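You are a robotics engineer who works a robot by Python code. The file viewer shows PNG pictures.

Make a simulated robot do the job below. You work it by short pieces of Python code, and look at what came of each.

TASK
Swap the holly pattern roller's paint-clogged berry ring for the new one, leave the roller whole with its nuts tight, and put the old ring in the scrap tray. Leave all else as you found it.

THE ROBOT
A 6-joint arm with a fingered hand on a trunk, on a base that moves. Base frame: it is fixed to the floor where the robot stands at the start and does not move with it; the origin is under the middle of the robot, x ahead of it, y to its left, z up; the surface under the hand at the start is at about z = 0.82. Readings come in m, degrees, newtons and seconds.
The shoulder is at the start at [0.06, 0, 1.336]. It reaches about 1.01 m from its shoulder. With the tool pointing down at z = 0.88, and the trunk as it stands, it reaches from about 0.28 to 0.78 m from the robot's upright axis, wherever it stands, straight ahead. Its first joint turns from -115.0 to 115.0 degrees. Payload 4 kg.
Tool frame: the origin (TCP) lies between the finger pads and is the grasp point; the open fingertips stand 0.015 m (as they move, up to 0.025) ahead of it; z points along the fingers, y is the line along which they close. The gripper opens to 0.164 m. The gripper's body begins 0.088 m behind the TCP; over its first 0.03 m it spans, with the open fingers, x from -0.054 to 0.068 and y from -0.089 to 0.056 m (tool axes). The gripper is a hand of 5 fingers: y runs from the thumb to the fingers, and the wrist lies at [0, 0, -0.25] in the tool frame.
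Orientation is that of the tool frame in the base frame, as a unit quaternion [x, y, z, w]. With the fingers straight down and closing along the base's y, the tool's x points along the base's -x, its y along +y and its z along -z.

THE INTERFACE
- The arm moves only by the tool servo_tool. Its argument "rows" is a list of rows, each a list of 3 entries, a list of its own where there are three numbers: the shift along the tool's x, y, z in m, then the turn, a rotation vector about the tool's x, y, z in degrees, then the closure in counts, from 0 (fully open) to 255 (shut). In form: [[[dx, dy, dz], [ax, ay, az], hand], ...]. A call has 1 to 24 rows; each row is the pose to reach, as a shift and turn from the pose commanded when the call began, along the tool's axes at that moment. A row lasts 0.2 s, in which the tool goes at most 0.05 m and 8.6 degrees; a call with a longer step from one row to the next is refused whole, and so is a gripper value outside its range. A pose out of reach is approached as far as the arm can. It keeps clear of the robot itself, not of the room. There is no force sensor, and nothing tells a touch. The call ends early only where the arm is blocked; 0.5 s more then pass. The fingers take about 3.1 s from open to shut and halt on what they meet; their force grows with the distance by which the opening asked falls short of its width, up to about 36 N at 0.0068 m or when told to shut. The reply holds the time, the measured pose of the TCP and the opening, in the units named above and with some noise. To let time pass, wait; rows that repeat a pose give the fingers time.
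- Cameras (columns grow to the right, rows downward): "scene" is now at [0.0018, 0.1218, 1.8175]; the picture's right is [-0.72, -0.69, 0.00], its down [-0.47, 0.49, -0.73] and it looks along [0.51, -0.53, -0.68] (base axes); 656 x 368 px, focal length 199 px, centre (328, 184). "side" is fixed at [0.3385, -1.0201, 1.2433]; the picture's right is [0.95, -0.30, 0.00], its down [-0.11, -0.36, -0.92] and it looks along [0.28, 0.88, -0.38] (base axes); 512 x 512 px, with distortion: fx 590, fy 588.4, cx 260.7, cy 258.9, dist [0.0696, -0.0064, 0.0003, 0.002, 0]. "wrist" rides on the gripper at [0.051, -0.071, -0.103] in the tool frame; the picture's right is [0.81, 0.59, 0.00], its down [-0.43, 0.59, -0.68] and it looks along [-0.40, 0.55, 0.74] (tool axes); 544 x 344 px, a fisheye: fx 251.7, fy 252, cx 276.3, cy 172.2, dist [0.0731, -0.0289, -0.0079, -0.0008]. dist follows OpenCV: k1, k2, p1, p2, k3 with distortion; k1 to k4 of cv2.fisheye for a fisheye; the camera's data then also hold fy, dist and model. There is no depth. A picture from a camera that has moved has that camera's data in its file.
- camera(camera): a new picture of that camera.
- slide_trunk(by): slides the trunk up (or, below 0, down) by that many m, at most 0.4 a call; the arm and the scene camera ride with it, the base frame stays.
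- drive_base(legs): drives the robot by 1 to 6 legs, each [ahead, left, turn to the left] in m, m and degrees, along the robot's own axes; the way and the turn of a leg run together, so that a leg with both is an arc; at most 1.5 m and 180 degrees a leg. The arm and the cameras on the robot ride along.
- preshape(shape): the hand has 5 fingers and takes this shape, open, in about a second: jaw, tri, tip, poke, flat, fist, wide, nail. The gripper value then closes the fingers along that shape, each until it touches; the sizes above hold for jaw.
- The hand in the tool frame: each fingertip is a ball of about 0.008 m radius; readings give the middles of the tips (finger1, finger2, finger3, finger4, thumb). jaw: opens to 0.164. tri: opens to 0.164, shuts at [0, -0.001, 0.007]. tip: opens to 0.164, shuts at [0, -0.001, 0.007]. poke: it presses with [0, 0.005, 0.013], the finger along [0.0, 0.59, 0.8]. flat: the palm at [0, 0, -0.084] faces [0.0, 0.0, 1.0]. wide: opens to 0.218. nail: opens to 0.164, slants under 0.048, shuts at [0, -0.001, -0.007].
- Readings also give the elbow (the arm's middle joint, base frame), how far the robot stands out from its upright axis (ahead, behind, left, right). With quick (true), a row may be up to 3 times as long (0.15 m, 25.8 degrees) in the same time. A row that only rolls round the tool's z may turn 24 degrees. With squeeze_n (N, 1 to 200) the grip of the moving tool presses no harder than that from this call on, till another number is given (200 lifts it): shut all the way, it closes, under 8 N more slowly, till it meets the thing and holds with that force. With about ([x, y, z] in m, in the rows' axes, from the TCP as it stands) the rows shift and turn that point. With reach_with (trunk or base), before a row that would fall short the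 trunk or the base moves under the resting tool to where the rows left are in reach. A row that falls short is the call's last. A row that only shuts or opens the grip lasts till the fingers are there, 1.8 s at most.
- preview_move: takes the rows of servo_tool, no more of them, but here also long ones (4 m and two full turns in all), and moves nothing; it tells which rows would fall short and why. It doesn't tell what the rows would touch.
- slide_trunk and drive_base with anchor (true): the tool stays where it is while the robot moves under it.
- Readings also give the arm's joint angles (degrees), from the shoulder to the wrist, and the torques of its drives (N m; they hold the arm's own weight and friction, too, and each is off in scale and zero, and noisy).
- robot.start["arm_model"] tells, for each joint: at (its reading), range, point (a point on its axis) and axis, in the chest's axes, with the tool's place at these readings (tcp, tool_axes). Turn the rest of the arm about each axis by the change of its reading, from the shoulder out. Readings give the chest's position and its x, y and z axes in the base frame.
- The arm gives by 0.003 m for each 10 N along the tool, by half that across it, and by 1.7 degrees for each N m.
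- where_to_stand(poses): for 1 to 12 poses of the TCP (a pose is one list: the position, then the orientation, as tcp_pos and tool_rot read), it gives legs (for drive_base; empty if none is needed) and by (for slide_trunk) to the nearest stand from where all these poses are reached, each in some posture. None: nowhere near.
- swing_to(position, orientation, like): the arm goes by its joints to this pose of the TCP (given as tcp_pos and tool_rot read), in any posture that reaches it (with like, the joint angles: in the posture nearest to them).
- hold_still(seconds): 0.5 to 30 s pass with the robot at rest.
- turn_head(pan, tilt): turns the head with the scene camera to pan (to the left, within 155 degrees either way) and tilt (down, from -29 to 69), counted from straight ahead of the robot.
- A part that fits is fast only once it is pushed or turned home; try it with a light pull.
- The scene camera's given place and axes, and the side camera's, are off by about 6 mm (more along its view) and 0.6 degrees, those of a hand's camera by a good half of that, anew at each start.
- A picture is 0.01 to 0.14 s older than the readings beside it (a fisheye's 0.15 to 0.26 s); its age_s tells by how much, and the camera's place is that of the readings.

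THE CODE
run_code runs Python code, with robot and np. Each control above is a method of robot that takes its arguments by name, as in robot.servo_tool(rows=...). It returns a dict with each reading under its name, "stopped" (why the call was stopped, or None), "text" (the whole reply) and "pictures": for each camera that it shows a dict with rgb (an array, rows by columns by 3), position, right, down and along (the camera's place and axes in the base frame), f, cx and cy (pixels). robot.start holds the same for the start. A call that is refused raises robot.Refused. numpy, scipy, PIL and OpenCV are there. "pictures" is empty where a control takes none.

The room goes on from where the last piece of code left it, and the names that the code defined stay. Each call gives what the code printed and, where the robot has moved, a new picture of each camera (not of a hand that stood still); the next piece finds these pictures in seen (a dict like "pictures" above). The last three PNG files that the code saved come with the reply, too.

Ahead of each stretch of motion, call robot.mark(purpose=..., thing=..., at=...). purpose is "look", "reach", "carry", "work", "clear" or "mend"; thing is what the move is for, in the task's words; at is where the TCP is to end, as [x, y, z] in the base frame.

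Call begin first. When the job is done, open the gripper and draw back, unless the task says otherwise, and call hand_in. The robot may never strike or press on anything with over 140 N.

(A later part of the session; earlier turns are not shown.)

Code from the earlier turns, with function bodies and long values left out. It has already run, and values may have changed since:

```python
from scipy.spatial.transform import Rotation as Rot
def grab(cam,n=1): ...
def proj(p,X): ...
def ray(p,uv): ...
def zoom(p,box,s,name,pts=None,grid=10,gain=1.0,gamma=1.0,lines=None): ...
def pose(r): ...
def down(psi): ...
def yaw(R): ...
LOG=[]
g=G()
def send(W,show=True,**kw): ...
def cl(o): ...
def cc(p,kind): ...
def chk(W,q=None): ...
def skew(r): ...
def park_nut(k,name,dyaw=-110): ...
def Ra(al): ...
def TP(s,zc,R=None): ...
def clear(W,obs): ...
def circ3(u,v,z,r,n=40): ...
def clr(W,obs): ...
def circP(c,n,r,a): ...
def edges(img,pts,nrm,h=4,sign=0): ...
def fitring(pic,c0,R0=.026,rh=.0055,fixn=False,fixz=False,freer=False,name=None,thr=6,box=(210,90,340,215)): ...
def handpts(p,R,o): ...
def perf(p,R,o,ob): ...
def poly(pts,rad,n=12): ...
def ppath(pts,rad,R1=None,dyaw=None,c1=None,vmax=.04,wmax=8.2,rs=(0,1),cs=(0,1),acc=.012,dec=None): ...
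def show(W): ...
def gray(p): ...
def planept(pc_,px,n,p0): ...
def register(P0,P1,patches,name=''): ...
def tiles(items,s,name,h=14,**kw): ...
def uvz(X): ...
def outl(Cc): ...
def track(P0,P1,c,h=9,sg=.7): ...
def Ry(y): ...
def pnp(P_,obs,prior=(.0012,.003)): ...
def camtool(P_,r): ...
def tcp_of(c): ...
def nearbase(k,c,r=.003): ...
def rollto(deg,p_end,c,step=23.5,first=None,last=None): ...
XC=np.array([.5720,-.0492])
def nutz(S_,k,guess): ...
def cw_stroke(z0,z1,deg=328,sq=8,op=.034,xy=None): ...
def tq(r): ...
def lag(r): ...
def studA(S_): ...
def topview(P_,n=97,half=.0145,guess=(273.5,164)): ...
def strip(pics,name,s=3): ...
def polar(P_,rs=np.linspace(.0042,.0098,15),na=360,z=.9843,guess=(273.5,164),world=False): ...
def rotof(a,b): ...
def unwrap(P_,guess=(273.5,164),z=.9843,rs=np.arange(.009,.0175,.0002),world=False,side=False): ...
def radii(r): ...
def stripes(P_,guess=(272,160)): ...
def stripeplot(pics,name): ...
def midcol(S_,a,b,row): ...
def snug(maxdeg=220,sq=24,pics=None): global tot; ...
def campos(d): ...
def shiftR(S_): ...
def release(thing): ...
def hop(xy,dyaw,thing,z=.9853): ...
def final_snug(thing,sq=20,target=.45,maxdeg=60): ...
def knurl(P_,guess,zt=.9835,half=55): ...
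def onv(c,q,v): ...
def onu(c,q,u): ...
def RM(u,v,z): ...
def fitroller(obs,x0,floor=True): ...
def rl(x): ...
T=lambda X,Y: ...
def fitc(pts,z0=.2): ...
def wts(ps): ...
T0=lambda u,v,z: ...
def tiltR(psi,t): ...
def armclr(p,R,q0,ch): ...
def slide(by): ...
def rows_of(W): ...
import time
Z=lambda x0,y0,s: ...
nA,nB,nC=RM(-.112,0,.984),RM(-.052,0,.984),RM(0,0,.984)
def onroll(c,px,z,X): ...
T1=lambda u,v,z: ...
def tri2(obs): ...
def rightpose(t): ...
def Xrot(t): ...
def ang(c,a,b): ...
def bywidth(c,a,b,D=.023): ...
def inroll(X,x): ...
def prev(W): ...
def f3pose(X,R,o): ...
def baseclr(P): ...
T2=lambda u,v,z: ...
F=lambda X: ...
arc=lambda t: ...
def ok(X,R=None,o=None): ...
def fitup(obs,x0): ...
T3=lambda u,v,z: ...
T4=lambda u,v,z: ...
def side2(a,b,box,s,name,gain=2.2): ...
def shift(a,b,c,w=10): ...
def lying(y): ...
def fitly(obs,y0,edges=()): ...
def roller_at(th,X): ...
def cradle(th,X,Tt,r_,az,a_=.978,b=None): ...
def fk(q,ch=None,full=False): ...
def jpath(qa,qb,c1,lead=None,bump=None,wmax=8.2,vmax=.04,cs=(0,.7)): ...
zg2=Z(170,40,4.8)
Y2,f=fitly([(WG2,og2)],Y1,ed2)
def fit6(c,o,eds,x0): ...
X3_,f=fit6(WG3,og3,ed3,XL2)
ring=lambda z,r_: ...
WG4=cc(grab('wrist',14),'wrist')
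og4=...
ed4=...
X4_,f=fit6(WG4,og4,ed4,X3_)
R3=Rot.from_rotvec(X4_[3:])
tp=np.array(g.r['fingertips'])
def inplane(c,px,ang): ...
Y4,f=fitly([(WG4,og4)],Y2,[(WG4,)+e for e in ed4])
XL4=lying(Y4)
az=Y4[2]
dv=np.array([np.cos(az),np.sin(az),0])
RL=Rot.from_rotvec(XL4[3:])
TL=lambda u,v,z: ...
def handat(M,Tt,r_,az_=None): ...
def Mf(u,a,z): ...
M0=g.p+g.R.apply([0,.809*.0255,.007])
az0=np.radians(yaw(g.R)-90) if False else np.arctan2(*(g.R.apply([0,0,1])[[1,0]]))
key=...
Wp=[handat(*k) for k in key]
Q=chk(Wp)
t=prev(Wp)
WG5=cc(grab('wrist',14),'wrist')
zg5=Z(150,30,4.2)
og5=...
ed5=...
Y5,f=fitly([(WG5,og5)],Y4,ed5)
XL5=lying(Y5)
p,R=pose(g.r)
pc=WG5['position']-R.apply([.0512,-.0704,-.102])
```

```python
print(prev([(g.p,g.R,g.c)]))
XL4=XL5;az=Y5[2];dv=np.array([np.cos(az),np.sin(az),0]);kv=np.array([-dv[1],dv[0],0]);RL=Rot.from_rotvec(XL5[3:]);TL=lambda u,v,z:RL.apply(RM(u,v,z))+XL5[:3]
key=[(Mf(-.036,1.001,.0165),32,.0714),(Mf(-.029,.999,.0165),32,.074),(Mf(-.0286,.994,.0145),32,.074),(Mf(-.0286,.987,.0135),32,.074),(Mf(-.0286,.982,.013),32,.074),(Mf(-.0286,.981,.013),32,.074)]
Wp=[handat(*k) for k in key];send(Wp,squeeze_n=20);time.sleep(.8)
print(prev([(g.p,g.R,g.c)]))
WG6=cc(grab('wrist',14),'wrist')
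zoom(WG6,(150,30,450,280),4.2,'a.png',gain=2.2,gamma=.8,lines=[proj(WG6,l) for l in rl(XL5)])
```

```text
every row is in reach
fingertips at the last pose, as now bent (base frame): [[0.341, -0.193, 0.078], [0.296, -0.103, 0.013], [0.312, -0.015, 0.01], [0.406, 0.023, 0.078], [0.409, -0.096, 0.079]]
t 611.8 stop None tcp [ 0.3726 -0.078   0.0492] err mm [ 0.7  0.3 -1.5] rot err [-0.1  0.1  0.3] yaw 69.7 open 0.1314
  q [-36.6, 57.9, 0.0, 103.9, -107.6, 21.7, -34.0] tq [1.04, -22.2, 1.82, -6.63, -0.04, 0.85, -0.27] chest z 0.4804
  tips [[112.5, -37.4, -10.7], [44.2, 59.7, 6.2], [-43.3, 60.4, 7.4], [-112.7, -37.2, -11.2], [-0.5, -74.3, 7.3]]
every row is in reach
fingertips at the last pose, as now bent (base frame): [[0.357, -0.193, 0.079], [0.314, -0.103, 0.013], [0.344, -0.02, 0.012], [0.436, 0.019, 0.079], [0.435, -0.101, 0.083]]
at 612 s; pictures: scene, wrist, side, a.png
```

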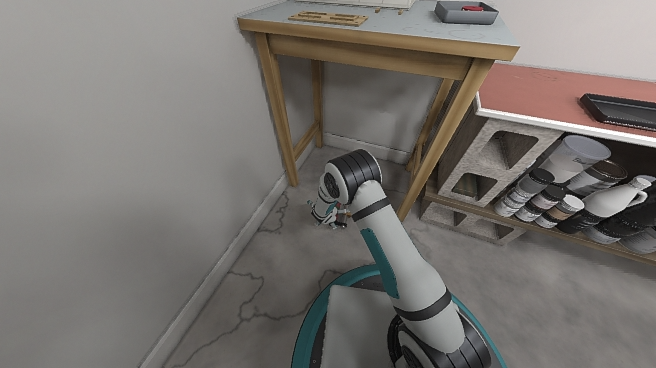

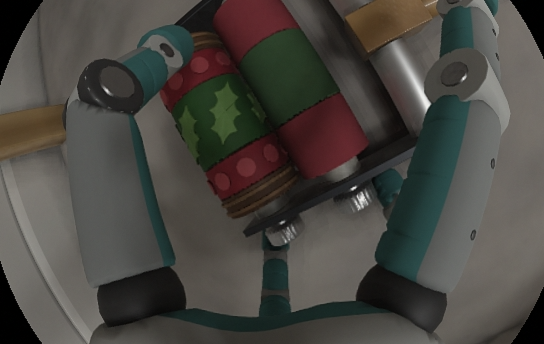

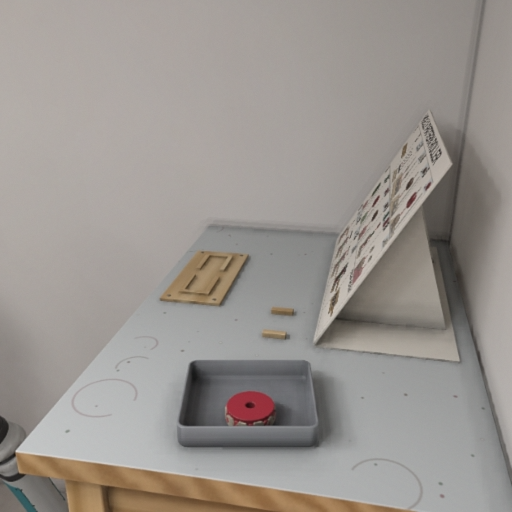

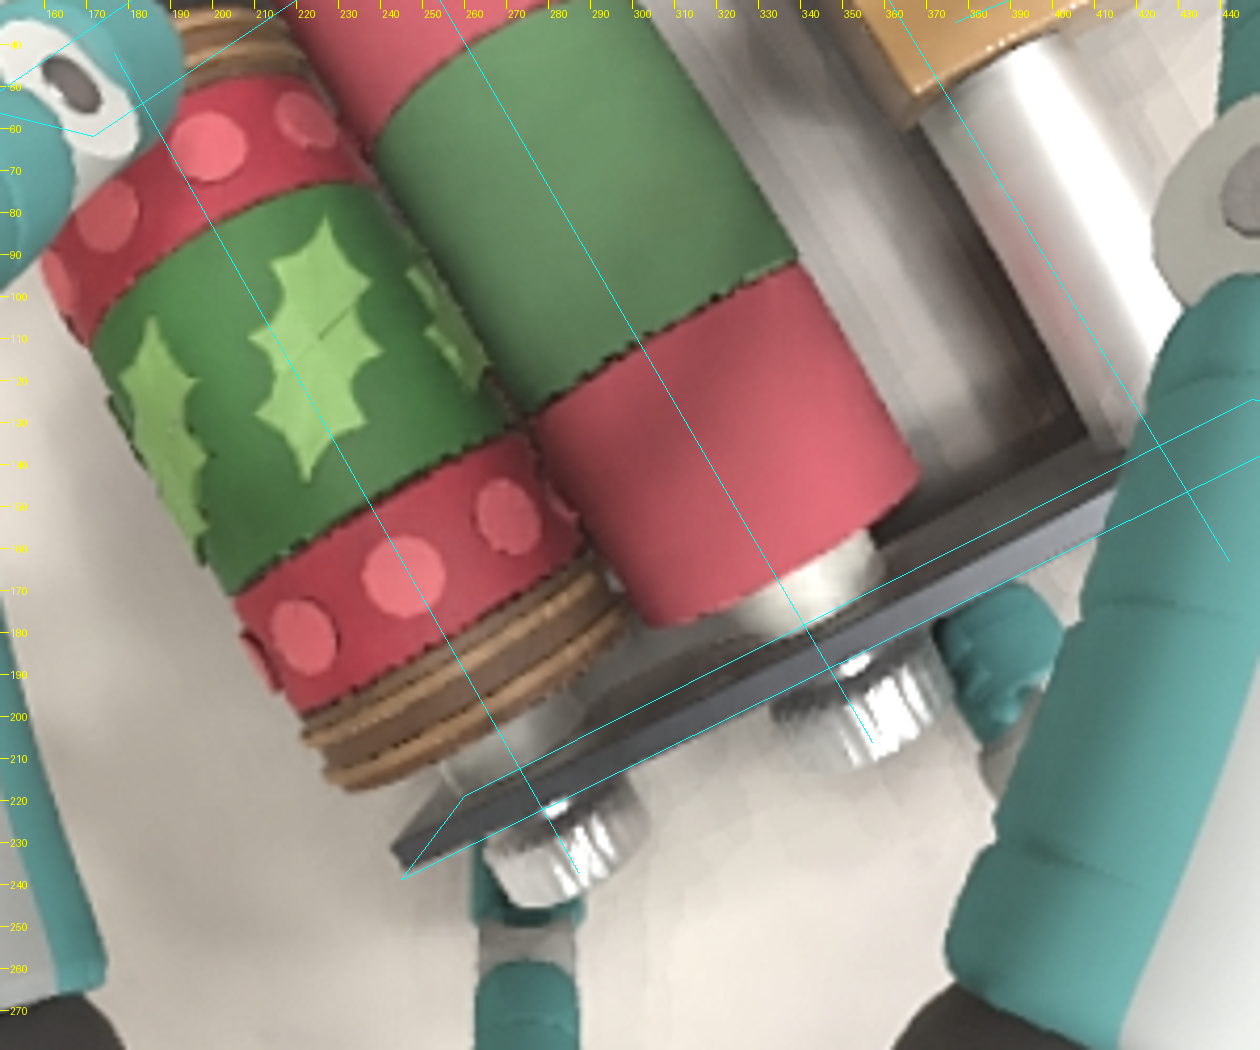

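```python
og6=[(RM(.019,.0165,.968),zg5(407,872)),(RM(.019,.0165,.964),zg5(391,849)),(RM(-.052,0,.953),zg5(786,547))]
ed6=[(WG6,-.052,.0225,zg5(650,15)),(WG6,-.052,.0225,zg5(797,260)),(WG6,-.052,.0225,zg5(918,470)),(WG6,-.052,.0225,zg5(652,622)),(WG6,-.052,.0225,zg5(375,152)),(WG6,-.112,.0125,zg5(925,135)),(WG6,-.112,.0125,zg5(1087,430)),(WG6,0,.0255,zg5(233,597)),(WG6,0,.0255,zg5(90,345))]
Y6,f=fitly([(WG6,og6+[(nB,zg5(880,735)),(nC,zg5(582,868))])],Y5,ed6);print(Y6,np.degrees(Y6[2:4]),f)
XL6=lying(Y6);p,R=pose(g.r);pc=WG6['position']-R.apply([.0512,-.0704,-.102]);print(pc-g.p,p-g.p)
for t in np.array(g.r['fingertips'])[[1,2,4]]: X=pc+R.apply(t);print(np.round(X,4),inroll(X,XL6),np.round(proj(WG6,X)[0],1))
print(zg5(1003,640),zg5(527,860))
```

```text
[ 0.4836 -0.0905 -0.3539  0.0853  0.0275] [-20.2789   4.8876] [-0.2  0.2  0.4  0.5 -0.8  1.  -0.4 -0.8  0.5 -0.6 -0.1 -0.6  0.  -0.9 -0.4  0.8  0.5  0.2  0.6  0.4  0.6]
[-0.0003 -0.0012 -0.0009] [ 0.0007  0.0003 -0.0015]
[ 0.3117 -0.1045  0.0131] [-73.6  -8.2 982.4] [386.3 182.7]
[ 0.3422 -0.0224  0.0115] [ 13.4 -17.2 982.2] [276.9 229.8]
[ 0.4346 -0.1022  0.0828] [-23.2  57.5 868. ] [176.3  48.8]
[388.3095 181.881 ] [274.9762 234.2619]
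at 612 s; pictures: none, as the robot has not moved
```

```python
az=Y6[2];dv=np.array([np.cos(az),np.sin(az),0]);kv=np.array([-dv[1],dv[0],0]);RL=Rot.from_rotvec(XL6[3:]);TL=lambda u,v,z:RL.apply(RM(u,v,z))+XL6[:3]
key=[(Mf(-.029,a,z),32,r_) for a,z,r_ in((.981,.0125,.0715),(.9803,.012,.069),(.9797,.012,.0665),(.979,.012,.064),(.9785,.012,.0605),(.9785,.012,.0605))]
send([handat(*k) for k in key],squeeze_n=20)
def fork(th,X,a_=.9775,b=.015,r_=.0605,u=-.0265,Tt=None):
    R,t=roller_at(th,X);M=R.apply(RM(u,-b,a_))+t+[0,0,.001];xr=R.apply([1,0,0]);a=np.arctan2(xr[1],xr[0])-np.pi/2
    return handat(M,32*(1-th/90) if Tt is None else Tt,r_,a)
robot.mark(purpose="mend",thing="holly pattern roller, to stand it upright",at=[float(v) for v in fork(90,XL6)[0]])
print(g.p,[np.round(fork(t,XL6)[0],4) for t in(0,2,14)])
send([fork(t,XL6) for t in(1,2.5,4.5,7,9.5,12,13.5,14)],squeeze_n=20);time.sleep(.5)
WG7=cc(grab('wrist',6),'wrist')
def Xat(th,X): R,t=roller_at(th,X);return np.r_[t,R.as_rotvec()]
zoom(WG7,(150,30,450,280),4.2,'a.png',gain=2.2,gamma=.8,lines=[proj(WG7,l) for l in rl(Xat(14,XL6))])
print(prev([(g.p,g.R,g.c)]))
```

```text
t 613.5 stop None tcp [ 0.3683 -0.079   0.0428] err mm [ 2.3 -1.1 -1.1] rot err [-0.2 -0.2 -0. ] yaw 69.8 open 0.1071
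  q [-36.9, 58.7, 0.0, 104.3, -110.3, 22.4, -30.9] tq [-0.2, -21.91, 1.86, -6.38, -0.04, 0.73, -0.31] chest z 0.4803
  tips [[110.6, -35.6, -9.2], [40.3, 49.1, 5.6], [-39.3, 49.6, 5.9], [-111.3, -35.7, -9.5], [0.4, -59.4, 6.8]]
[ 0.366  -0.0779  0.0439] [array([ 0.3683, -0.0747,  0.0432]), array([ 0.369 , -0.0751,  0.0476]), array([ 0.3766, -0.0781,  0.0734])]
t 615.6 stop None tcp [ 0.3775 -0.0792  0.0709] err mm [ 0.9 -1.1 -2.5] rot err [-0.6 -0.2  0.1] yaw 69.2 open 0.1062
  q [-35.2, 54.7, 0.0, 102.6, -84.8, 17.9, -57.8] tq [0.32, -24.45, 1.58, -9.46, -0.32, 0.5, -0.17] chest z 0.4803
  tips [[110.6, -35.6, -9.2], [36.0, 48.7, 5.6], [-37.4, 48.6, 6.6], [-110.4, -36.2, -9.5], [0.4, -59.4, 6.8]]
every row is in reach
fingertips at the last pose, as now bent (base frame): [[0.364, -0.191, 0.097], [0.326, -0.097, 0.045], [0.353, -0.029, 0.044], [0.443, 0.016, 0.097], [0.43, -0.098, 0.094]]
at 616 s; pictures: scene, wrist, side, a.png
```

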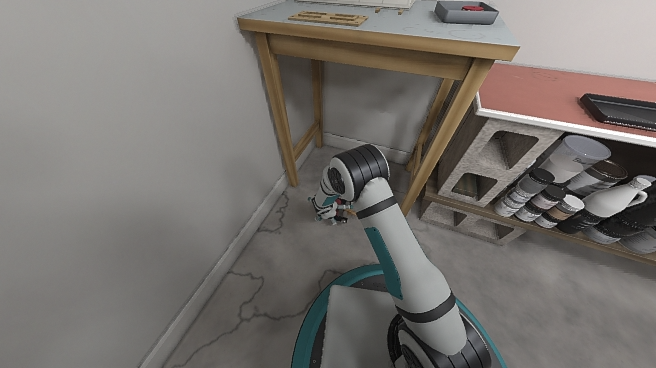

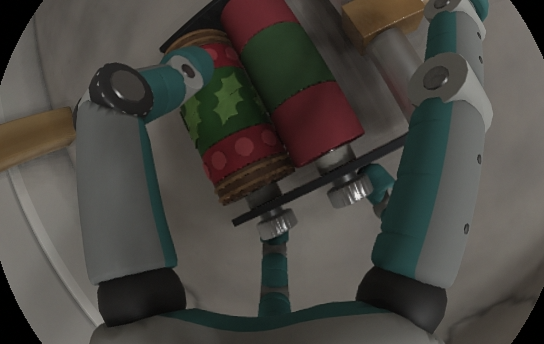

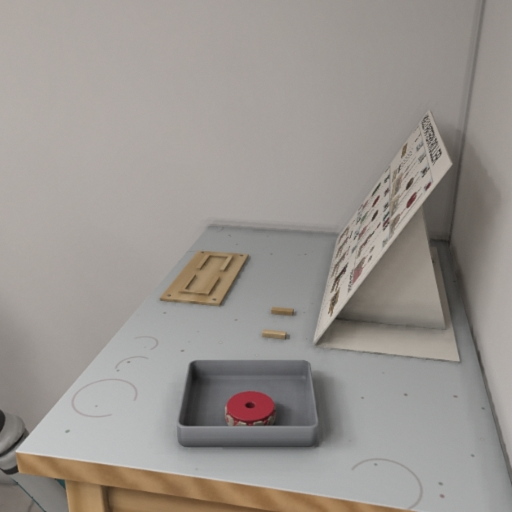

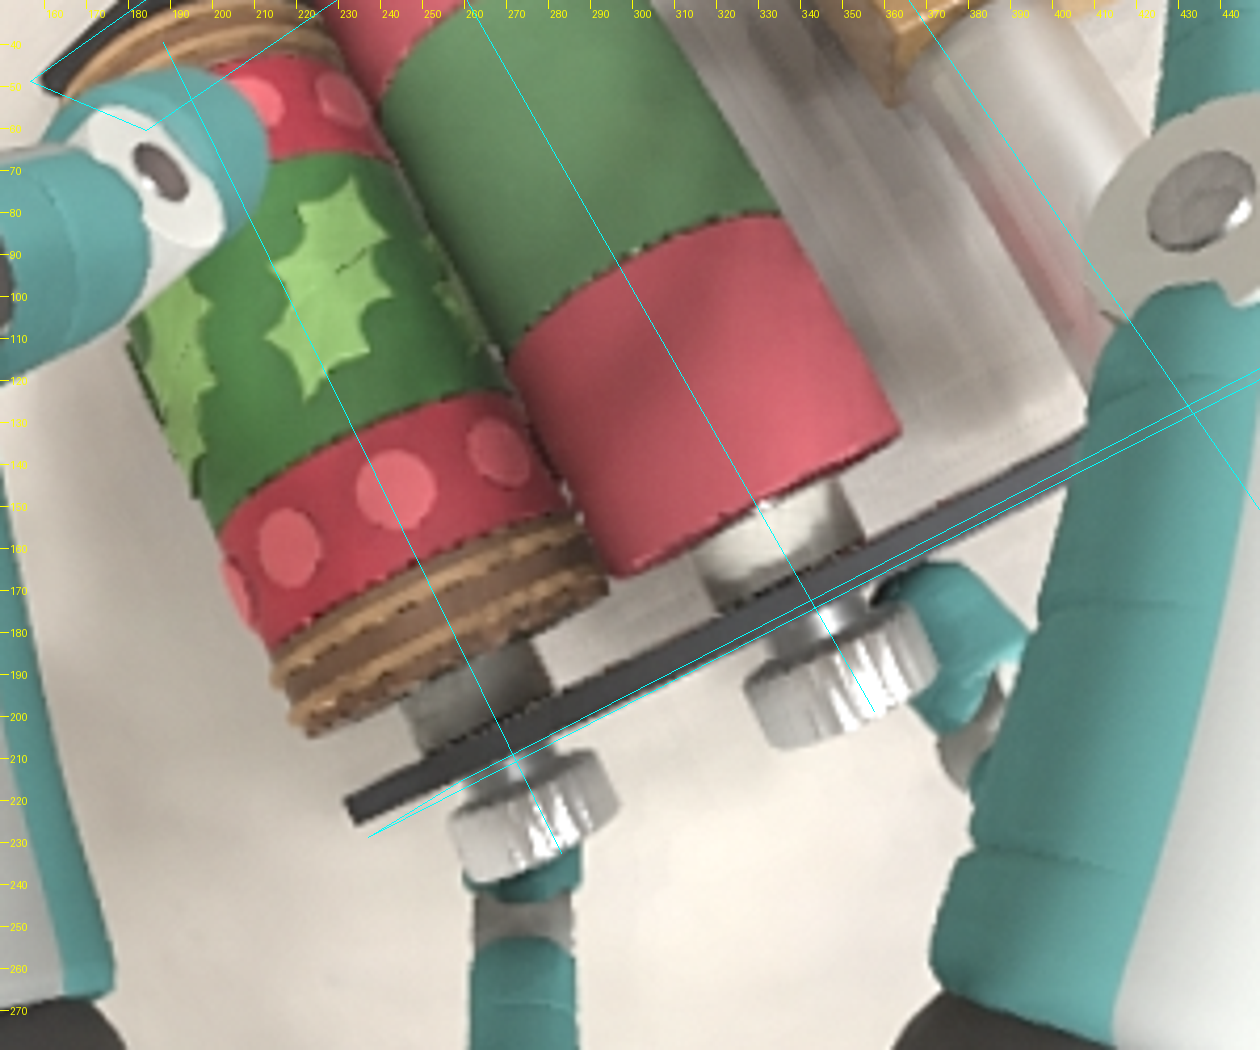

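```python
ths=[15,17,20,23.5,27,30.5,34,37.5,41,44.5,48,51.5,54.5,57,59,60]
Wp=[fork(t,XL6,a_=.9775-.001*(t-14)/46) for t in ths];Q=chk(Wp);t=prev(Wp);print(t)
if t.startswith('every'): send(Wp,squeeze_n=20)
time.sleep(.4)
WG8=cc(grab('wrist',6),'wrist')
zoom(WG8,(130,10,450,290),3.9,'a.png',gain=2.2,gamma=.8,lines=[proj(WG8,l) for l in rl(Xat(60,XL6))])
```

```text
rows 16 q min [ -35.   51.    0.   81.  -83.   17. -140.] max [-26.  54.   0. 103. -10.  36. -60.] end [ -26.   54.    0.   81.  -10.   36. -140.]
every row is in reach
fingertips at the last pose, as now bent (base frame): [[0.443, -0.22, 0.163], [0.396, -0.12, 0.132], [0.423, -0.052, 0.131], [0.525, -0.013, 0.162], [0.509, -0.126, 0.151]]
t 619.1 stop None tcp [ 0.4533 -0.1051  0.1463] err mm [ 1.4 -0.7 -1.5] rot err [-0.3 -0.  -0.1] yaw 68.2 open 0.1047
  q [-26.4, 54.5, 0.0, 80.7, -10.2, 36.1, -139.4] tq [0.5, -23.87, 2.5, -10.61, 0.08, -0.13, -0.39] chest z 0.4804
  tips [[110.6, -35.6, -9.2], [35.3, 48.3, 5.6], [-35.9, 49.2, 6.5], [-110.4, -36.2, -9.5], [0.4, -59.4, 6.8]]
at 619 s; pictures: scene, wrist, side, a.png
```

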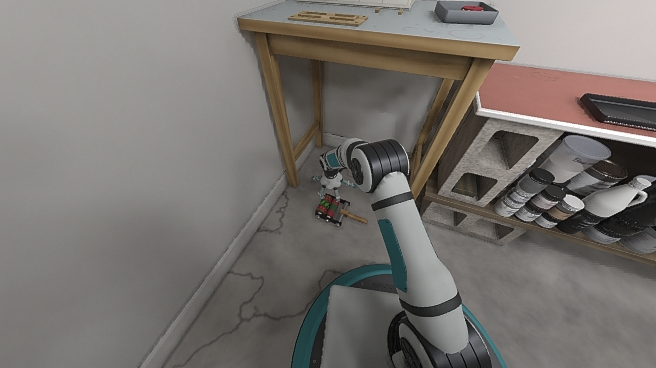

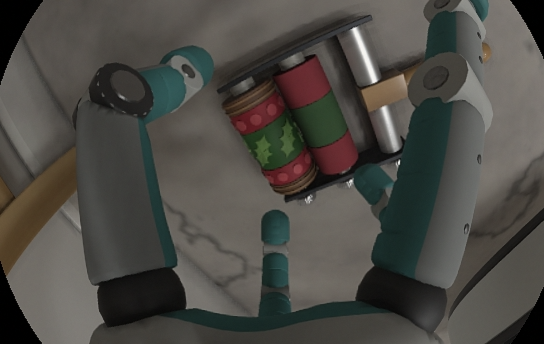

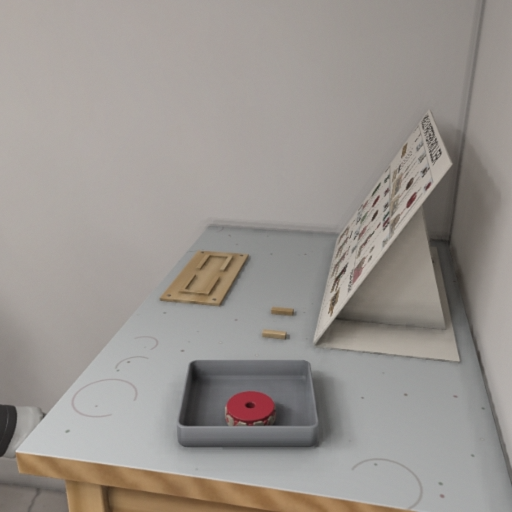

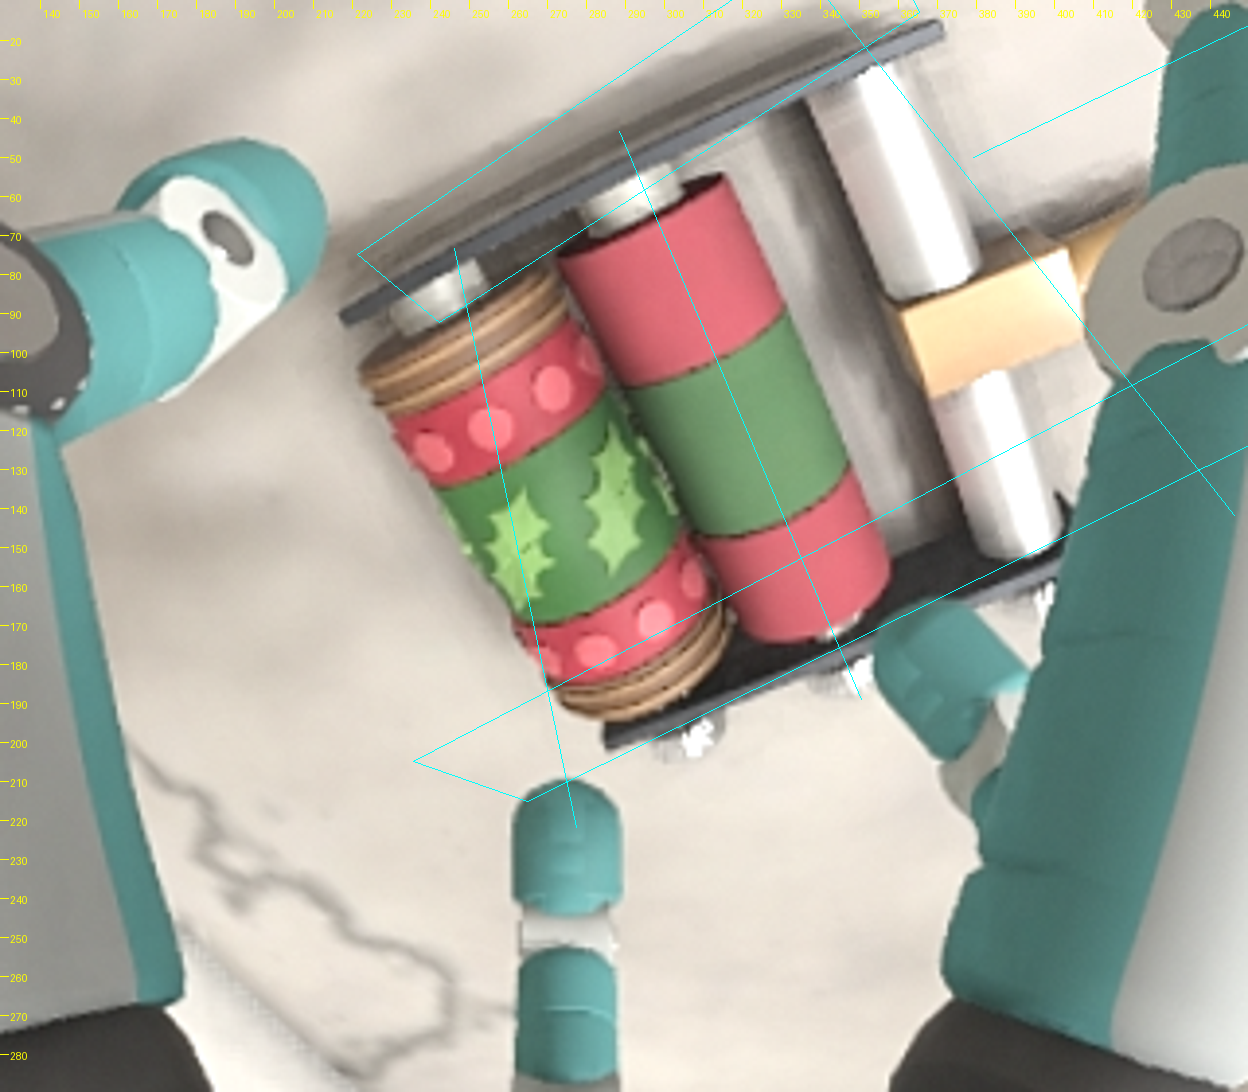

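```python
WG8=cc(grab('wrist',12),'wrist');zg8=Z(130,10,3.9)
og8=[(RM(.019,.0165,.826),zg8(338,316)),(RM(.019,.0165,.830),zg8(348,328)),(RM(-.131,.0165,.826),zg8(937,19)),(RM(-.131,.0165,.830),zg8(945,36)),(RM(.019,.0165,.968),zg8(607,750))]
ed8=[(WG8,-.052,.0225,zg8(724,177)),(WG8,-.052,.0225,zg8(790,315)),(WG8,-.052,.0225,zg8(850,462)),(WG8,-.052,.0225,zg8(888,555)),(WG8,-.052,.0225,zg8(562,258)),(WG8,-.112,.0125,zg8(900,70)),(WG8,-.112,.0125,zg8(812,105)),(WG8,-.112,.0125,zg8(980,535))]
Y8,f=fitly([(WG8,og8)],Y6,ed8);print(Y8,np.degrees(Y8[2:4]),f);XL8=lying(Y8)
Tx=lambda X,*m:Rot.from_rotvec(X[3:]).apply(RM(*m))+X[:3]
for m in((.019,-.0165,.826),(-.131,-.0165,.826),(0,0,.979),(-.052,0,.979)): d=Tx(XL8,*m)-Tx(XL6,*m);print(m,np.round(Tx(XL8,*m),4),'moved along rod, sideways',np.round([d@dv,d@kv],4))
og7=[(RM(.019,.0165,.968),zg5(356,826)),(RM(.019,.0165,.964),zg5(344,801)),(RM(-.052,0,.953),zg5(757,503)),(nB,zg5(858,711)),(nC,zg5(547,845)),(RM(.019,.0165,.826),zg5(38,78))]
ed7=[(-.052,.0225,zg5(665,20)),(-.052,.0225,zg5(785,220)),(-.052,.0225,zg5(900,430)),(-.052,.0225,zg5(612,574)),(-.052,.0225,zg5(510,355)),(-.052,.0225,zg5(383,105)),(-.112,.0125,zg5(915,95)),(-.112,.0125,zg5(1085,395)),(-.112,.0125,zg5(1085,35))]
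X7_,f=fit6(WG7,og7,ed7,Xat(14,XL6));print(f);print(Rot.from_rotvec(X7_[3:]).as_matrix().T.round(3),Rot.from_rotvec(Xat(14,XL6)[3:]).as_matrix().T.round(3))
print([np.round(Tx(X7_,*m),4) for m in((0,-.0267,.84),(-.131,-.0165,.826),(0,0,.979),(-.052,0,.979))]);print([np.round(Tx(Xat(14,XL6),*m),4) for m in((0,-.0267,.84),(-.131,-.0165,.826),(0,0,.979),(-.052,0,.979))])
l=LOG[-2];R=Rot.from_quat(l['tool_rot']);pc=WG7['position']-R.apply([.0512,-.0704,-.102])
for t in np.array(l['fingertips'])[[1,2]]: print(inroll(pc+R.apply(t),X7_))
for th in(0,14,25,36,45,60,75,90):
    w=fork(th,XL6);print(th,np.round(w[0]+w[1].apply([0,.809*.0605,.007]),4),np.round(Tx(Xat(th,XL6),.019,-.0165,.826),4),np.round(Tx(Xat(th,XL6),0,-.0267,.84),4),round(yaw(w[1]),1))
```

```text
[ 0.5047 -0.093  -0.511   0.0773  0.026 ] [-29.276    4.4314] [ 0.2 -0.4 -0.1  0.2  0.1 -0.1 -0.2 -0.1  1.3 -0.1 -0.4  0.2 -0.3 -0.  -1.7 -2.  -0.7 -1.5 -0.3  0.1]
(0.019, -0.0165, 0.826) [ 0.5146 -0.0753  0.011 ] moved along rod, sideways [0.0238 0.0047]
(-0.131, -0.0165, 0.826) [ 0.4415 -0.2058 -0.0005] moved along rod, sideways [0.0004 0.0064]
(0, 0, 0.979) [ 0.3713 -0.0181  0.026 ] moved along rod, sideways [0.0225 0.029 ]
(-0.052, 0, 0.979) [ 0.3459 -0.0634  0.022 ] moved along rod, sideways [0.0144 0.0296]
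[-0.2 -0.5 -0.1 -0.3  0.9  1.4  0.2 -0.7 -0.  -0.   0.6 -0.8  0.2 -0.3 -0.5  0.3 -1.1 -1.5 -0.2  0.5  0.3]
[[ 0.373  0.926  0.05 ]
 [-0.219  0.14  -0.966]
 [-0.902  0.349  0.255]] [[ 0.36   0.931  0.058]
 [-0.205  0.139 -0.969]
 [-0.91   0.337  0.241]]
[array([ 0.4721, -0.0842, -0.0021]), array([ 0.438 , -0.2119, -0.0024]), array([ 0.3526, -0.0393,  0.0592]), array([ 0.3332, -0.0875,  0.0565])]
[array([ 0.4712, -0.0835,  0.001 ]), array([ 0.4389, -0.2117, -0.0001]), array([ 0.3502, -0.0404,  0.0603]), array([ 0.3315, -0.0888,  0.0573])]
[-64.5 -12.  978.3]
[  8.7 -17.1 977.6]
0 [ 0.3328 -0.0616  0.0113] [ 0.4907 -0.0715  0.0127] [ 0.4713 -0.0836  0.0009] 69.7
14 [ 0.3389 -0.0635  0.0449] [ 0.4929 -0.072   0.0086] [ 0.4712 -0.0835  0.001 ] 68.9
25 [ 0.3492 -0.0663  0.0696] [ 0.4939 -0.0722  0.0051] [ 0.4712 -0.0835  0.001 ] 68.5
36 [ 0.3638 -0.0703  0.0917] [ 0.4943 -0.0723  0.0014] [ 0.4712 -0.0835  0.0011] 68.3
45 [ 0.3785 -0.0752  0.1087] [ 0.4943 -0.0722 -0.0001] [ 0.4713 -0.0836  0.0025] 68.3
60 [ 0.4079 -0.0869  0.1327] [ 0.4943 -0.0722 -0.0001] [ 0.4725 -0.0841  0.0069] 68.3
75 [ 0.4422 -0.1005  0.1476] [ 0.4943 -0.0722 -0.0001] [ 0.4747 -0.0849  0.0108] 68.3
90 [ 0.4789 -0.1151  0.1524] [ 0.4943 -0.0722 -0.0001] [ 0.4778 -0.0861  0.0139] 68.3
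at 619 s; pictures: none, as the robot has not moved
```

```python
def setroller(Y):
    global az,dv,kv,RL,TL,XC
    az=Y[2];dv=np.array([np.cos(az),np.sin(az),0]);kv=np.array([-dv[1],dv[0],0]);XC=lying(Y);RL=Rot.from_rotvec(XC[3:]);TL=lambda u,v,z:RL.apply(RM(u,v,z))+XC[:3]
setroller(Y8)
pa,Ra_,ca=handat(Mf(-.029,.999,.018),32,.075)
robot.mark(purpose="mend",thing="holly pattern roller's nuts, fork under them",at=[float(v) for v in handat(Mf(-.029,.978,.012),32,.066)[0]])
Wp=ppath([pa+[0,0,.07]-dv*.004,pa],.04,R1=Ra_,c1=ca,vmax=.03,rs=(0,.7),cs=(0,.4));Q=chk(Wp);t=prev(Wp);print(t)
print(np.round([handpts(p,R,.134)[:,2].min() for p,R,c in Wp],3))
if t.startswith('every'): send(Wp,squeeze_n=20)
time.sleep(.8);print(prev([(g.p,g.R,g.c)]))
WG9=cc(grab('wrist',14),'wrist')
zoom(WG9,(150,30,450,280),4.2,'a.png',gain=2.2,gamma=.8,lines=[proj(WG9,l) for l in rl(XC)])
```

```text
rows 9 q min [ -40.   49.    0.   83.  -85.   23. -137.] max [-27.  59.   0. 102. -12.  34. -46.] end [-40.  59.   0.  98. -85.  25. -46.]
every row is in reach
fingertips at the last pose, as now bent (base frame): [[0.35, -0.166, 0.082], [0.331, -0.068, 0.024], [0.366, -0.006, 0.024], [0.459, 0.028, 0.082], [0.43, -0.083, 0.081]]
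[0.126 0.119 0.11  0.099 0.074 0.049 0.032 0.022 0.018]
t 621.3 stop None tcp [ 0.3817 -0.0571  0.0561] err mm [ 0.4 -0.2  0. ] rot err [-0.2  0.1  0.1] yaw 60.9 open 0.1302
  q [-39.9, 59.3, 0.0, 98.0, -84.5, 25.5, -46.8] tq [0.49, -22.61, 1.96, -6.77, -0.07, 0.53, -0.27] chest z 0.4804
  tips [[110.6, -35.6, -9.2], [44.1, 60.7, 7.2], [-44.1, 60.1, 7.3], [-110.4, -36.2, -9.5], [0.0, -74.2, 7.8]]
every row is in reach
fingertips at the last pose, as now bent (base frame): [[0.35, -0.166, 0.082], [0.319, -0.072, 0.017], [0.362, 0.005, 0.018], [0.459, 0.028, 0.082], [0.44, -0.089, 0.089]]
at 621 s; pictures: scene, wrist, side, a.png
```

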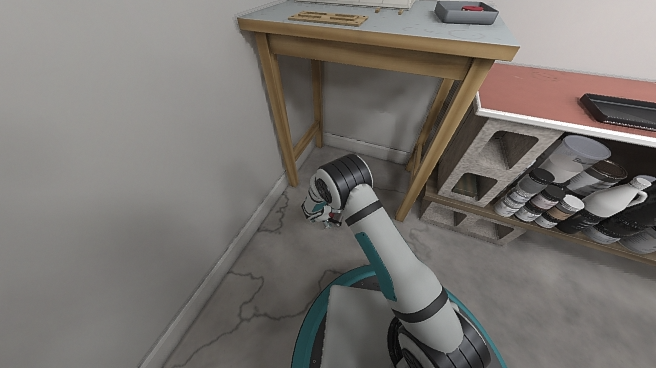

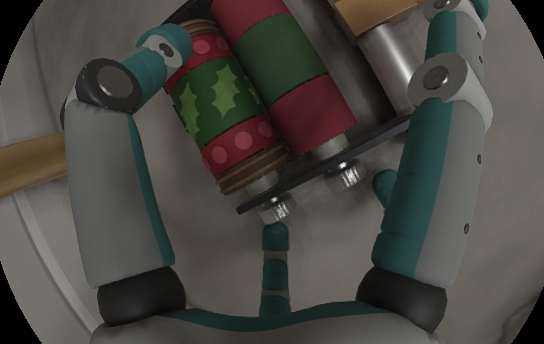

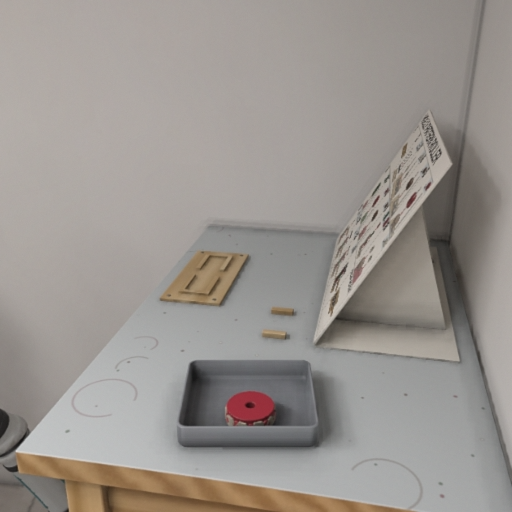

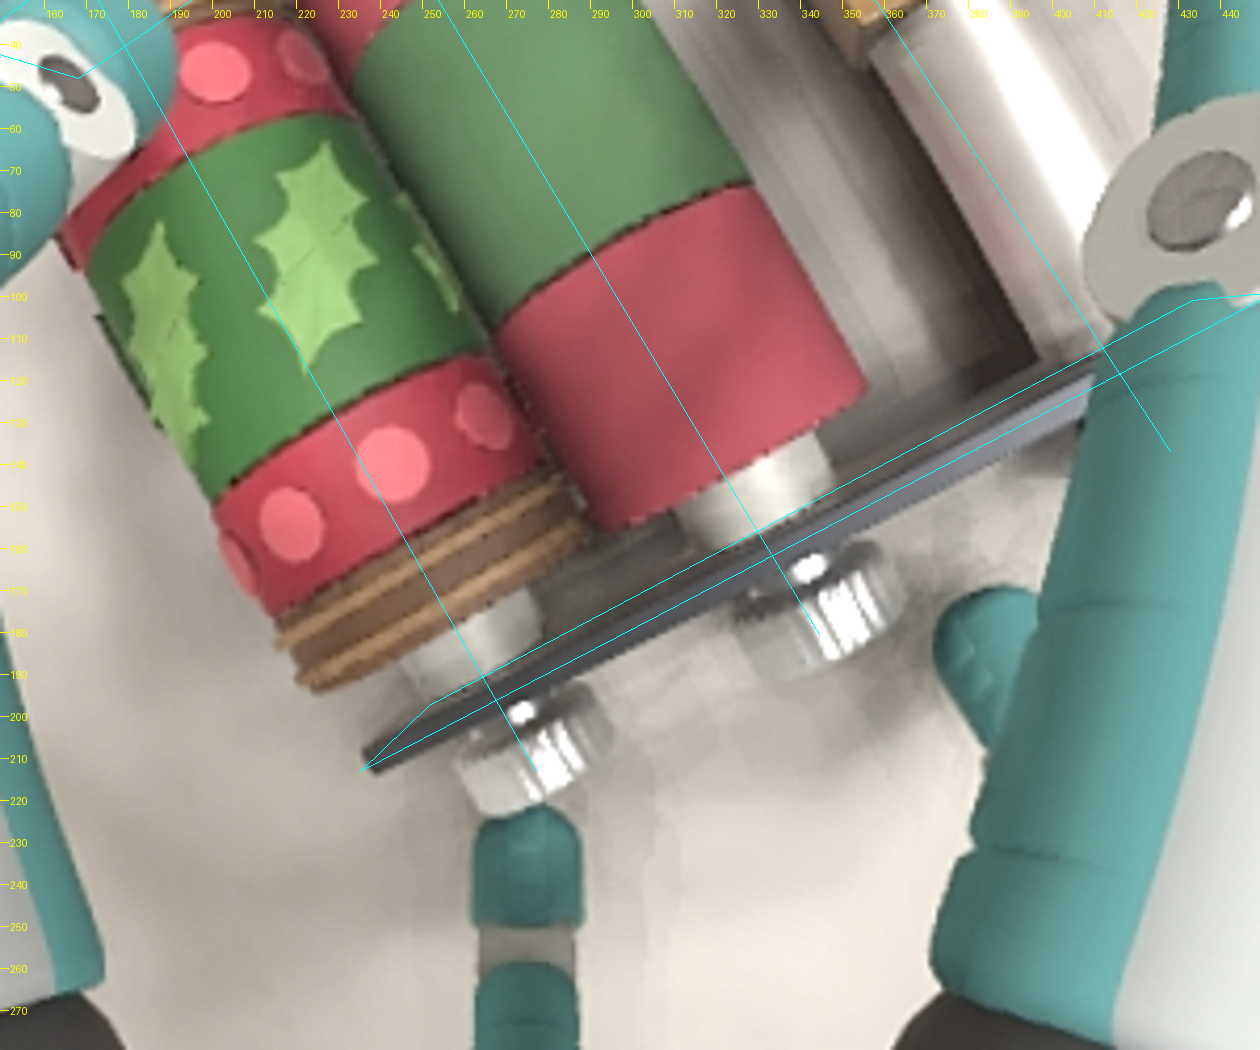

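```python
og9=[(RM(.019,.0165,.968),zg5(376,777)),(RM(.019,.0165,.964),zg5(360,751)),(RM(-.052,0,.953),zg5(735,461)),(nB,zg5(836,641)),(nC,zg5(548,785))]
ed9=[(WG9,-.052,.0225,zg5(655,10)),(WG9,-.052,.0225,zg5(752,186)),(WG9,-.052,.0225,zg5(868,387)),(WG9,-.052,.0225,zg5(603,529)),(WG9,-.052,.0225,zg5(497,328)),(WG9,-.052,.0225,zg5(352,88)),(WG9,-.112,.0125,zg5(872,60)),(WG9,-.112,.0125,zg5(1040,355)),(WG9,0,.0255,zg5(215,508)),(WG9,0,.0255,zg5(85,265))]
Y9,f=fitly([(WG9,og9)],Y8,ed9);print(Y9,np.degrees(Y9[2:4]),f)
p,R=pose(g.r);pc=WG9['position']-R.apply([.0512,-.0704,-.102]);print(pc-g.p)
for t in np.array(g.r['fingertips'])[[1,2]]: X=pc+R.apply(t);print(np.round(X,4),inroll(X,lying(Y9)))
setroller(Y9);off=g.p-pc;off[2]=.001
def rolled(w,M,deg):
    Q=Rot.from_rotvec(dv*np.radians(deg));return (M+Q.apply(w[0]-M),Q*w[1],w[2])
key=[(.993,.0155,.075,1),(.987,.0145,.075,2),(.982,.014,.075,3),(.980,.014,.072,3.2),(.978,.014,.069,3.2),(.9765,.014,.0648,3.2),(.976,.014,.0648,3.2)]
Wp=[]
for a,z,r_,ro in key:
    M=Mf(-.026,a,z+(Y9[4]-.0267))+off*[1,1,0];Wp.append(rolled(handat(M,32,r_),M,ro))
print([np.round(Wp[-1][0]+Wp[-1][1].apply([s*.588*.0648,.809*.0648,.007]),4) for s in(1,-1)])
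send(Wp,squeeze_n=20);time.sleep(.8);print(prev([(g.p,g.R,g.c)]))
WG10=cc(grab('wrist',14),'wrist')
zoom(WG10,(150,30,450,280),4.2,'a.png',gain=2.2,gamma=.8,lines=[proj(WG10,l) for l in rl(XC)])
```

```text
[ 0.502  -0.0941 -0.518   0.083   0.0256] [-29.6796   4.7578] [-0.6 -0.1  0.2  1.   1.   0.5 -0.6  0.2  0.1 -1.9  0.7 -0.7 -0.3  0.2 -0.8 -0.1  0.5  0.1 -0.3 -0.3 -0.5  0.5]
[-0.0001 -0.0015 -0.0009]
[ 0.3181 -0.0738  0.017 ] [-73.8  -2.5 995.8]
[0.3616 0.0029 0.0169] [ 14.   -9.9 996. ]
[array([ 0.3401, -0.074 ,  0.0108]), array([ 0.3777, -0.0079,  0.015 ])]
t 623.2 stop None tcp [ 0.396 -0.064  0.045] err mm [ 2.6 -1.3 -1.6] rot err [-0.7 -0.  -0.1] yaw 58.5 open 0.1086
  q [-38.3, 61.0, 0.0, 96.9, -92.2, 23.7, -38.8] tq [0.12, -24.31, 1.64, -7.62, -0.01, 0.6, -0.34] chest z 0.4803
  tips [[106.4, -34.3, -4.1], [41.3, 50.4, 6.9], [-40.4, 48.8, 6.6], [-106.3, -34.7, -4.7], [0.3, -59.8, 6.5]]
every row is in reach
fingertips at the last pose, as now bent (base frame): [[0.363, -0.17, 0.064], [0.339, -0.076, 0.01], [0.377, -0.005, 0.014], [0.471, 0.018, 0.077], [0.444, -0.093, 0.074]]
at 623 s; pictures: scene, wrist, side, a.png
```

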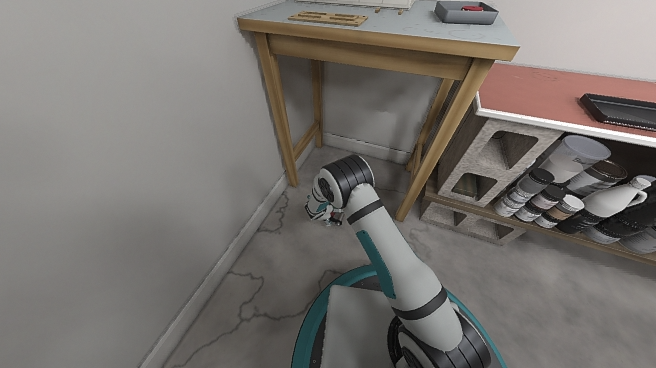

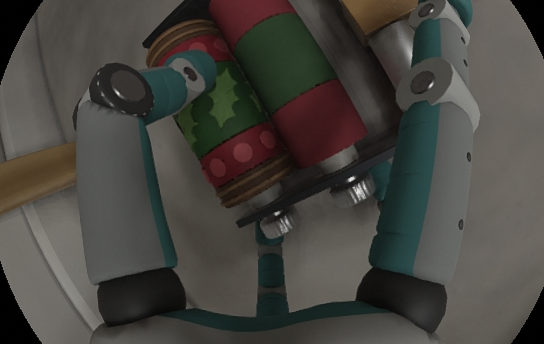

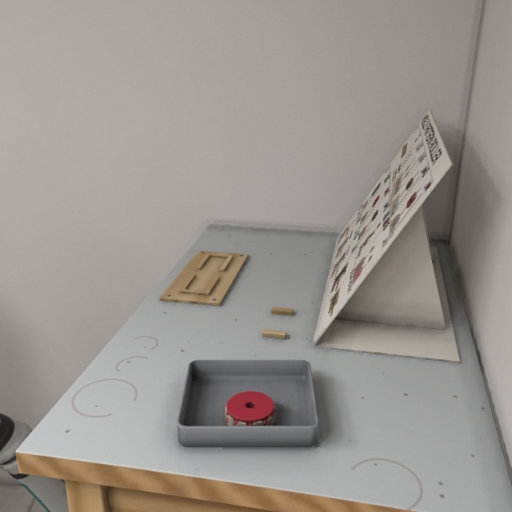

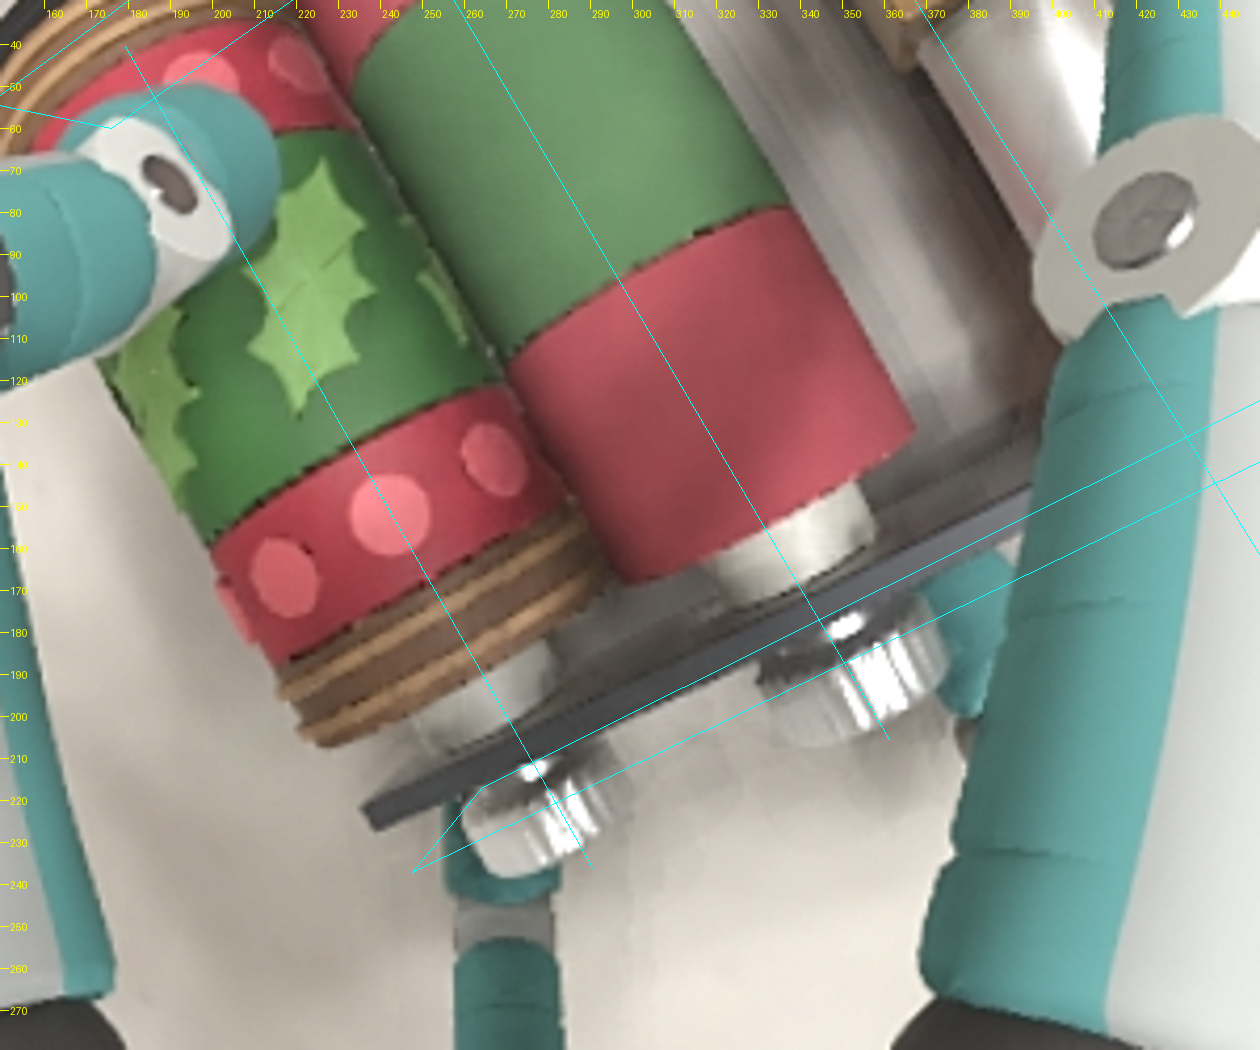

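```python
og10=[(RM(.019,.0165,.968),zg5(376,833)),(RM(.019,.0165,.964),zg5(359,806)),(RM(-.052,0,.953),zg5(772,506)),(nB,zg5(877,712)),(nC,zg5(567,841))]
ed10=[(WG10,-.052,.0225,zg5(680,12)),(WG10,-.052,.0225,zg5(793,210)),(WG10,-.052,.0225,zg5(915,427)),(WG10,-.052,.0225,zg5(627,582)),(WG10,-.052,.0225,zg5(508,360)),(WG10,-.052,.0225,zg5(350,92)),(WG10,-.112,.0125,zg5(922,70)),(WG10,-.112,.0125,zg5(1030,250)),(WG10,0,.0255,zg5(210,550)),(WG10,0,.0255,zg5(98,368))]
Y10,f=fitly([(WG10,og10)],Y9,ed10);print(Y10,np.degrees(Y10[2:4]),f);setroller(Y10)
p,R=pose(g.r);pc=WG10['position']-R.apply([.0512,-.0704,-.102]);print(pc-g.p)
tips=[pc+R.apply(t) for t in np.array(g.r['fingertips'])[[1,2]]];print([inroll(X,XC) for X in tips])
Mt=np.array([0,.0496,.007]);M0=g.p+g.R.apply(Mt);Mr=RL.inv().apply((tips[0]+tips[1])/2-XC[:3]);off=M0-(tips[0]+tips[1])/2;cF=g.c
def fork2(th,s):
    R,t=roller_at(th,XC);M=R.apply(Mr)+t+off+dv*s;xr=R.apply([1,0,0]);a=np.arctan2(xr[1],xr[0])-np.pi/2
    k=np.array([-np.sin(a),np.cos(a),0]);d=np.array([np.cos(a),np.sin(a),0])
    Rh=Rot.from_rotvec(d*np.radians(3.2*max(0,1-th/36)))*Rot.from_rotvec(-k*np.radians(32-24*th/90))*down(np.degrees(a)+90)
    return (M-Rh.apply(Mt),Rh,cF)
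ths=[3,9,17,27,37,46,54,60,64.5,67,68]
Wp=[fork2(t,.010*np.clip(t/46,0,1)) for t in ths]
print(np.round(fork2(0,0)[0]-g.p,4),np.degrees((fork2(0,0)[1]*g.R.inv()).magnitude()));Q=chk(Wp);t=prev(Wp);print(t)
```

```text
[ 0.5076 -0.1008 -0.5318  0.076   0.0296] [-30.4686   4.3553] [ 0.1  0.7  0.9  1.7 -0.   1.1 -1.4 -1.7 -0.7 -1.4  0.2 -0.6 -0.1 -0.4 -0.8 -0.2  1.2  0.5 -0.2  1.9  1.4  0.1]
[ 0.0003 -0.0023  0.    ]
[array([-68.2, -12.5, 980.8]), array([ 13.5, -13.8, 980.5])]
[-0.0003 -0.0004  0.    ] 0.7889345341372194
rows 11 q min [ -38.   54.    0.   71.  -88.   22. -128.] max [-25.  60.   0.  97. -14.  41. -43.] end [ -25.   58.    0.   71.  -14.   41. -128.]
every row is in reach
fingertips at the last pose, as now bent (base frame): [[0.47, -0.23, 0.18], [0.435, -0.13, 0.146], [0.476, -0.06, 0.147], [0.585, -0.046, 0.181], [0.554, -0.156, 0.175]]
at 623 s; pictures: scene, wrist, side
```

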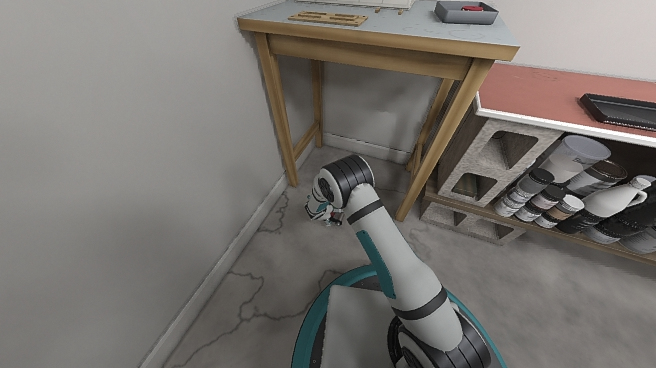

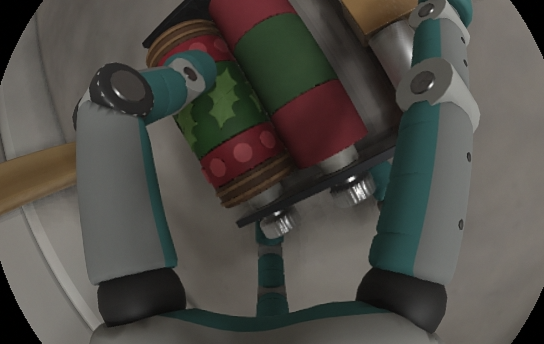

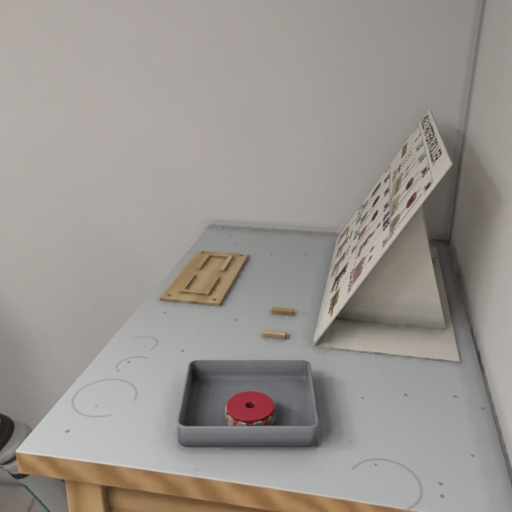

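```python
ths=[2,8,16,26,36,45,53,59,63,65.3,66];sb=[.003,.006,.009,.012,.0145,.016,.017,.017,.017,.017,.017]
Wp=[fork2(t,s) for t,s in zip(ths,sb)]
robot.mark(purpose="mend",thing="holly pattern roller, to stand it upright",at=[float(v) for v in fork2(90,.017)[0]])
send(Wp,squeeze_n=20)
Wa=cc(grab('wrist',1),'wrist');time.sleep(.3)
WG11=cc(grab('wrist',6),'wrist');Xp=Xat(66,XC);Xp[:3]+=dv*.017
zoom(WG11,(130,10,450,290),3.9,'a.png',gain=2.2,gamma=.8,lines=[proj(WG11,l) for l in rl(Xp)])
print(np.abs(Wa['avg']-WG11['avg']).mean())
```

```text
t 626.1 stop None tcp [ 0.5009 -0.1219  0.1645] err mm [ 1.3  0.8 -0.4] rot err [-0.2  0.   0.1] yaw 58.3 open 0.1133
  q [-25.6, 58.4, 0.0, 70.7, -15.0, 41.0, -127.5] tq [0.2, -26.72, 1.54, -11.29, -0.02, -0.36, -0.32] chest z 0.4804
  tips [[110.9, -35.8, -8.6], [39.4, 51.6, 7.9], [-38.1, 52.1, 7.2], [-113.3, -36.8, -11.4], [0.3, -65.4, 6.9]]
1.5230547
at 626 s; pictures: scene, wrist, side, a.png
```

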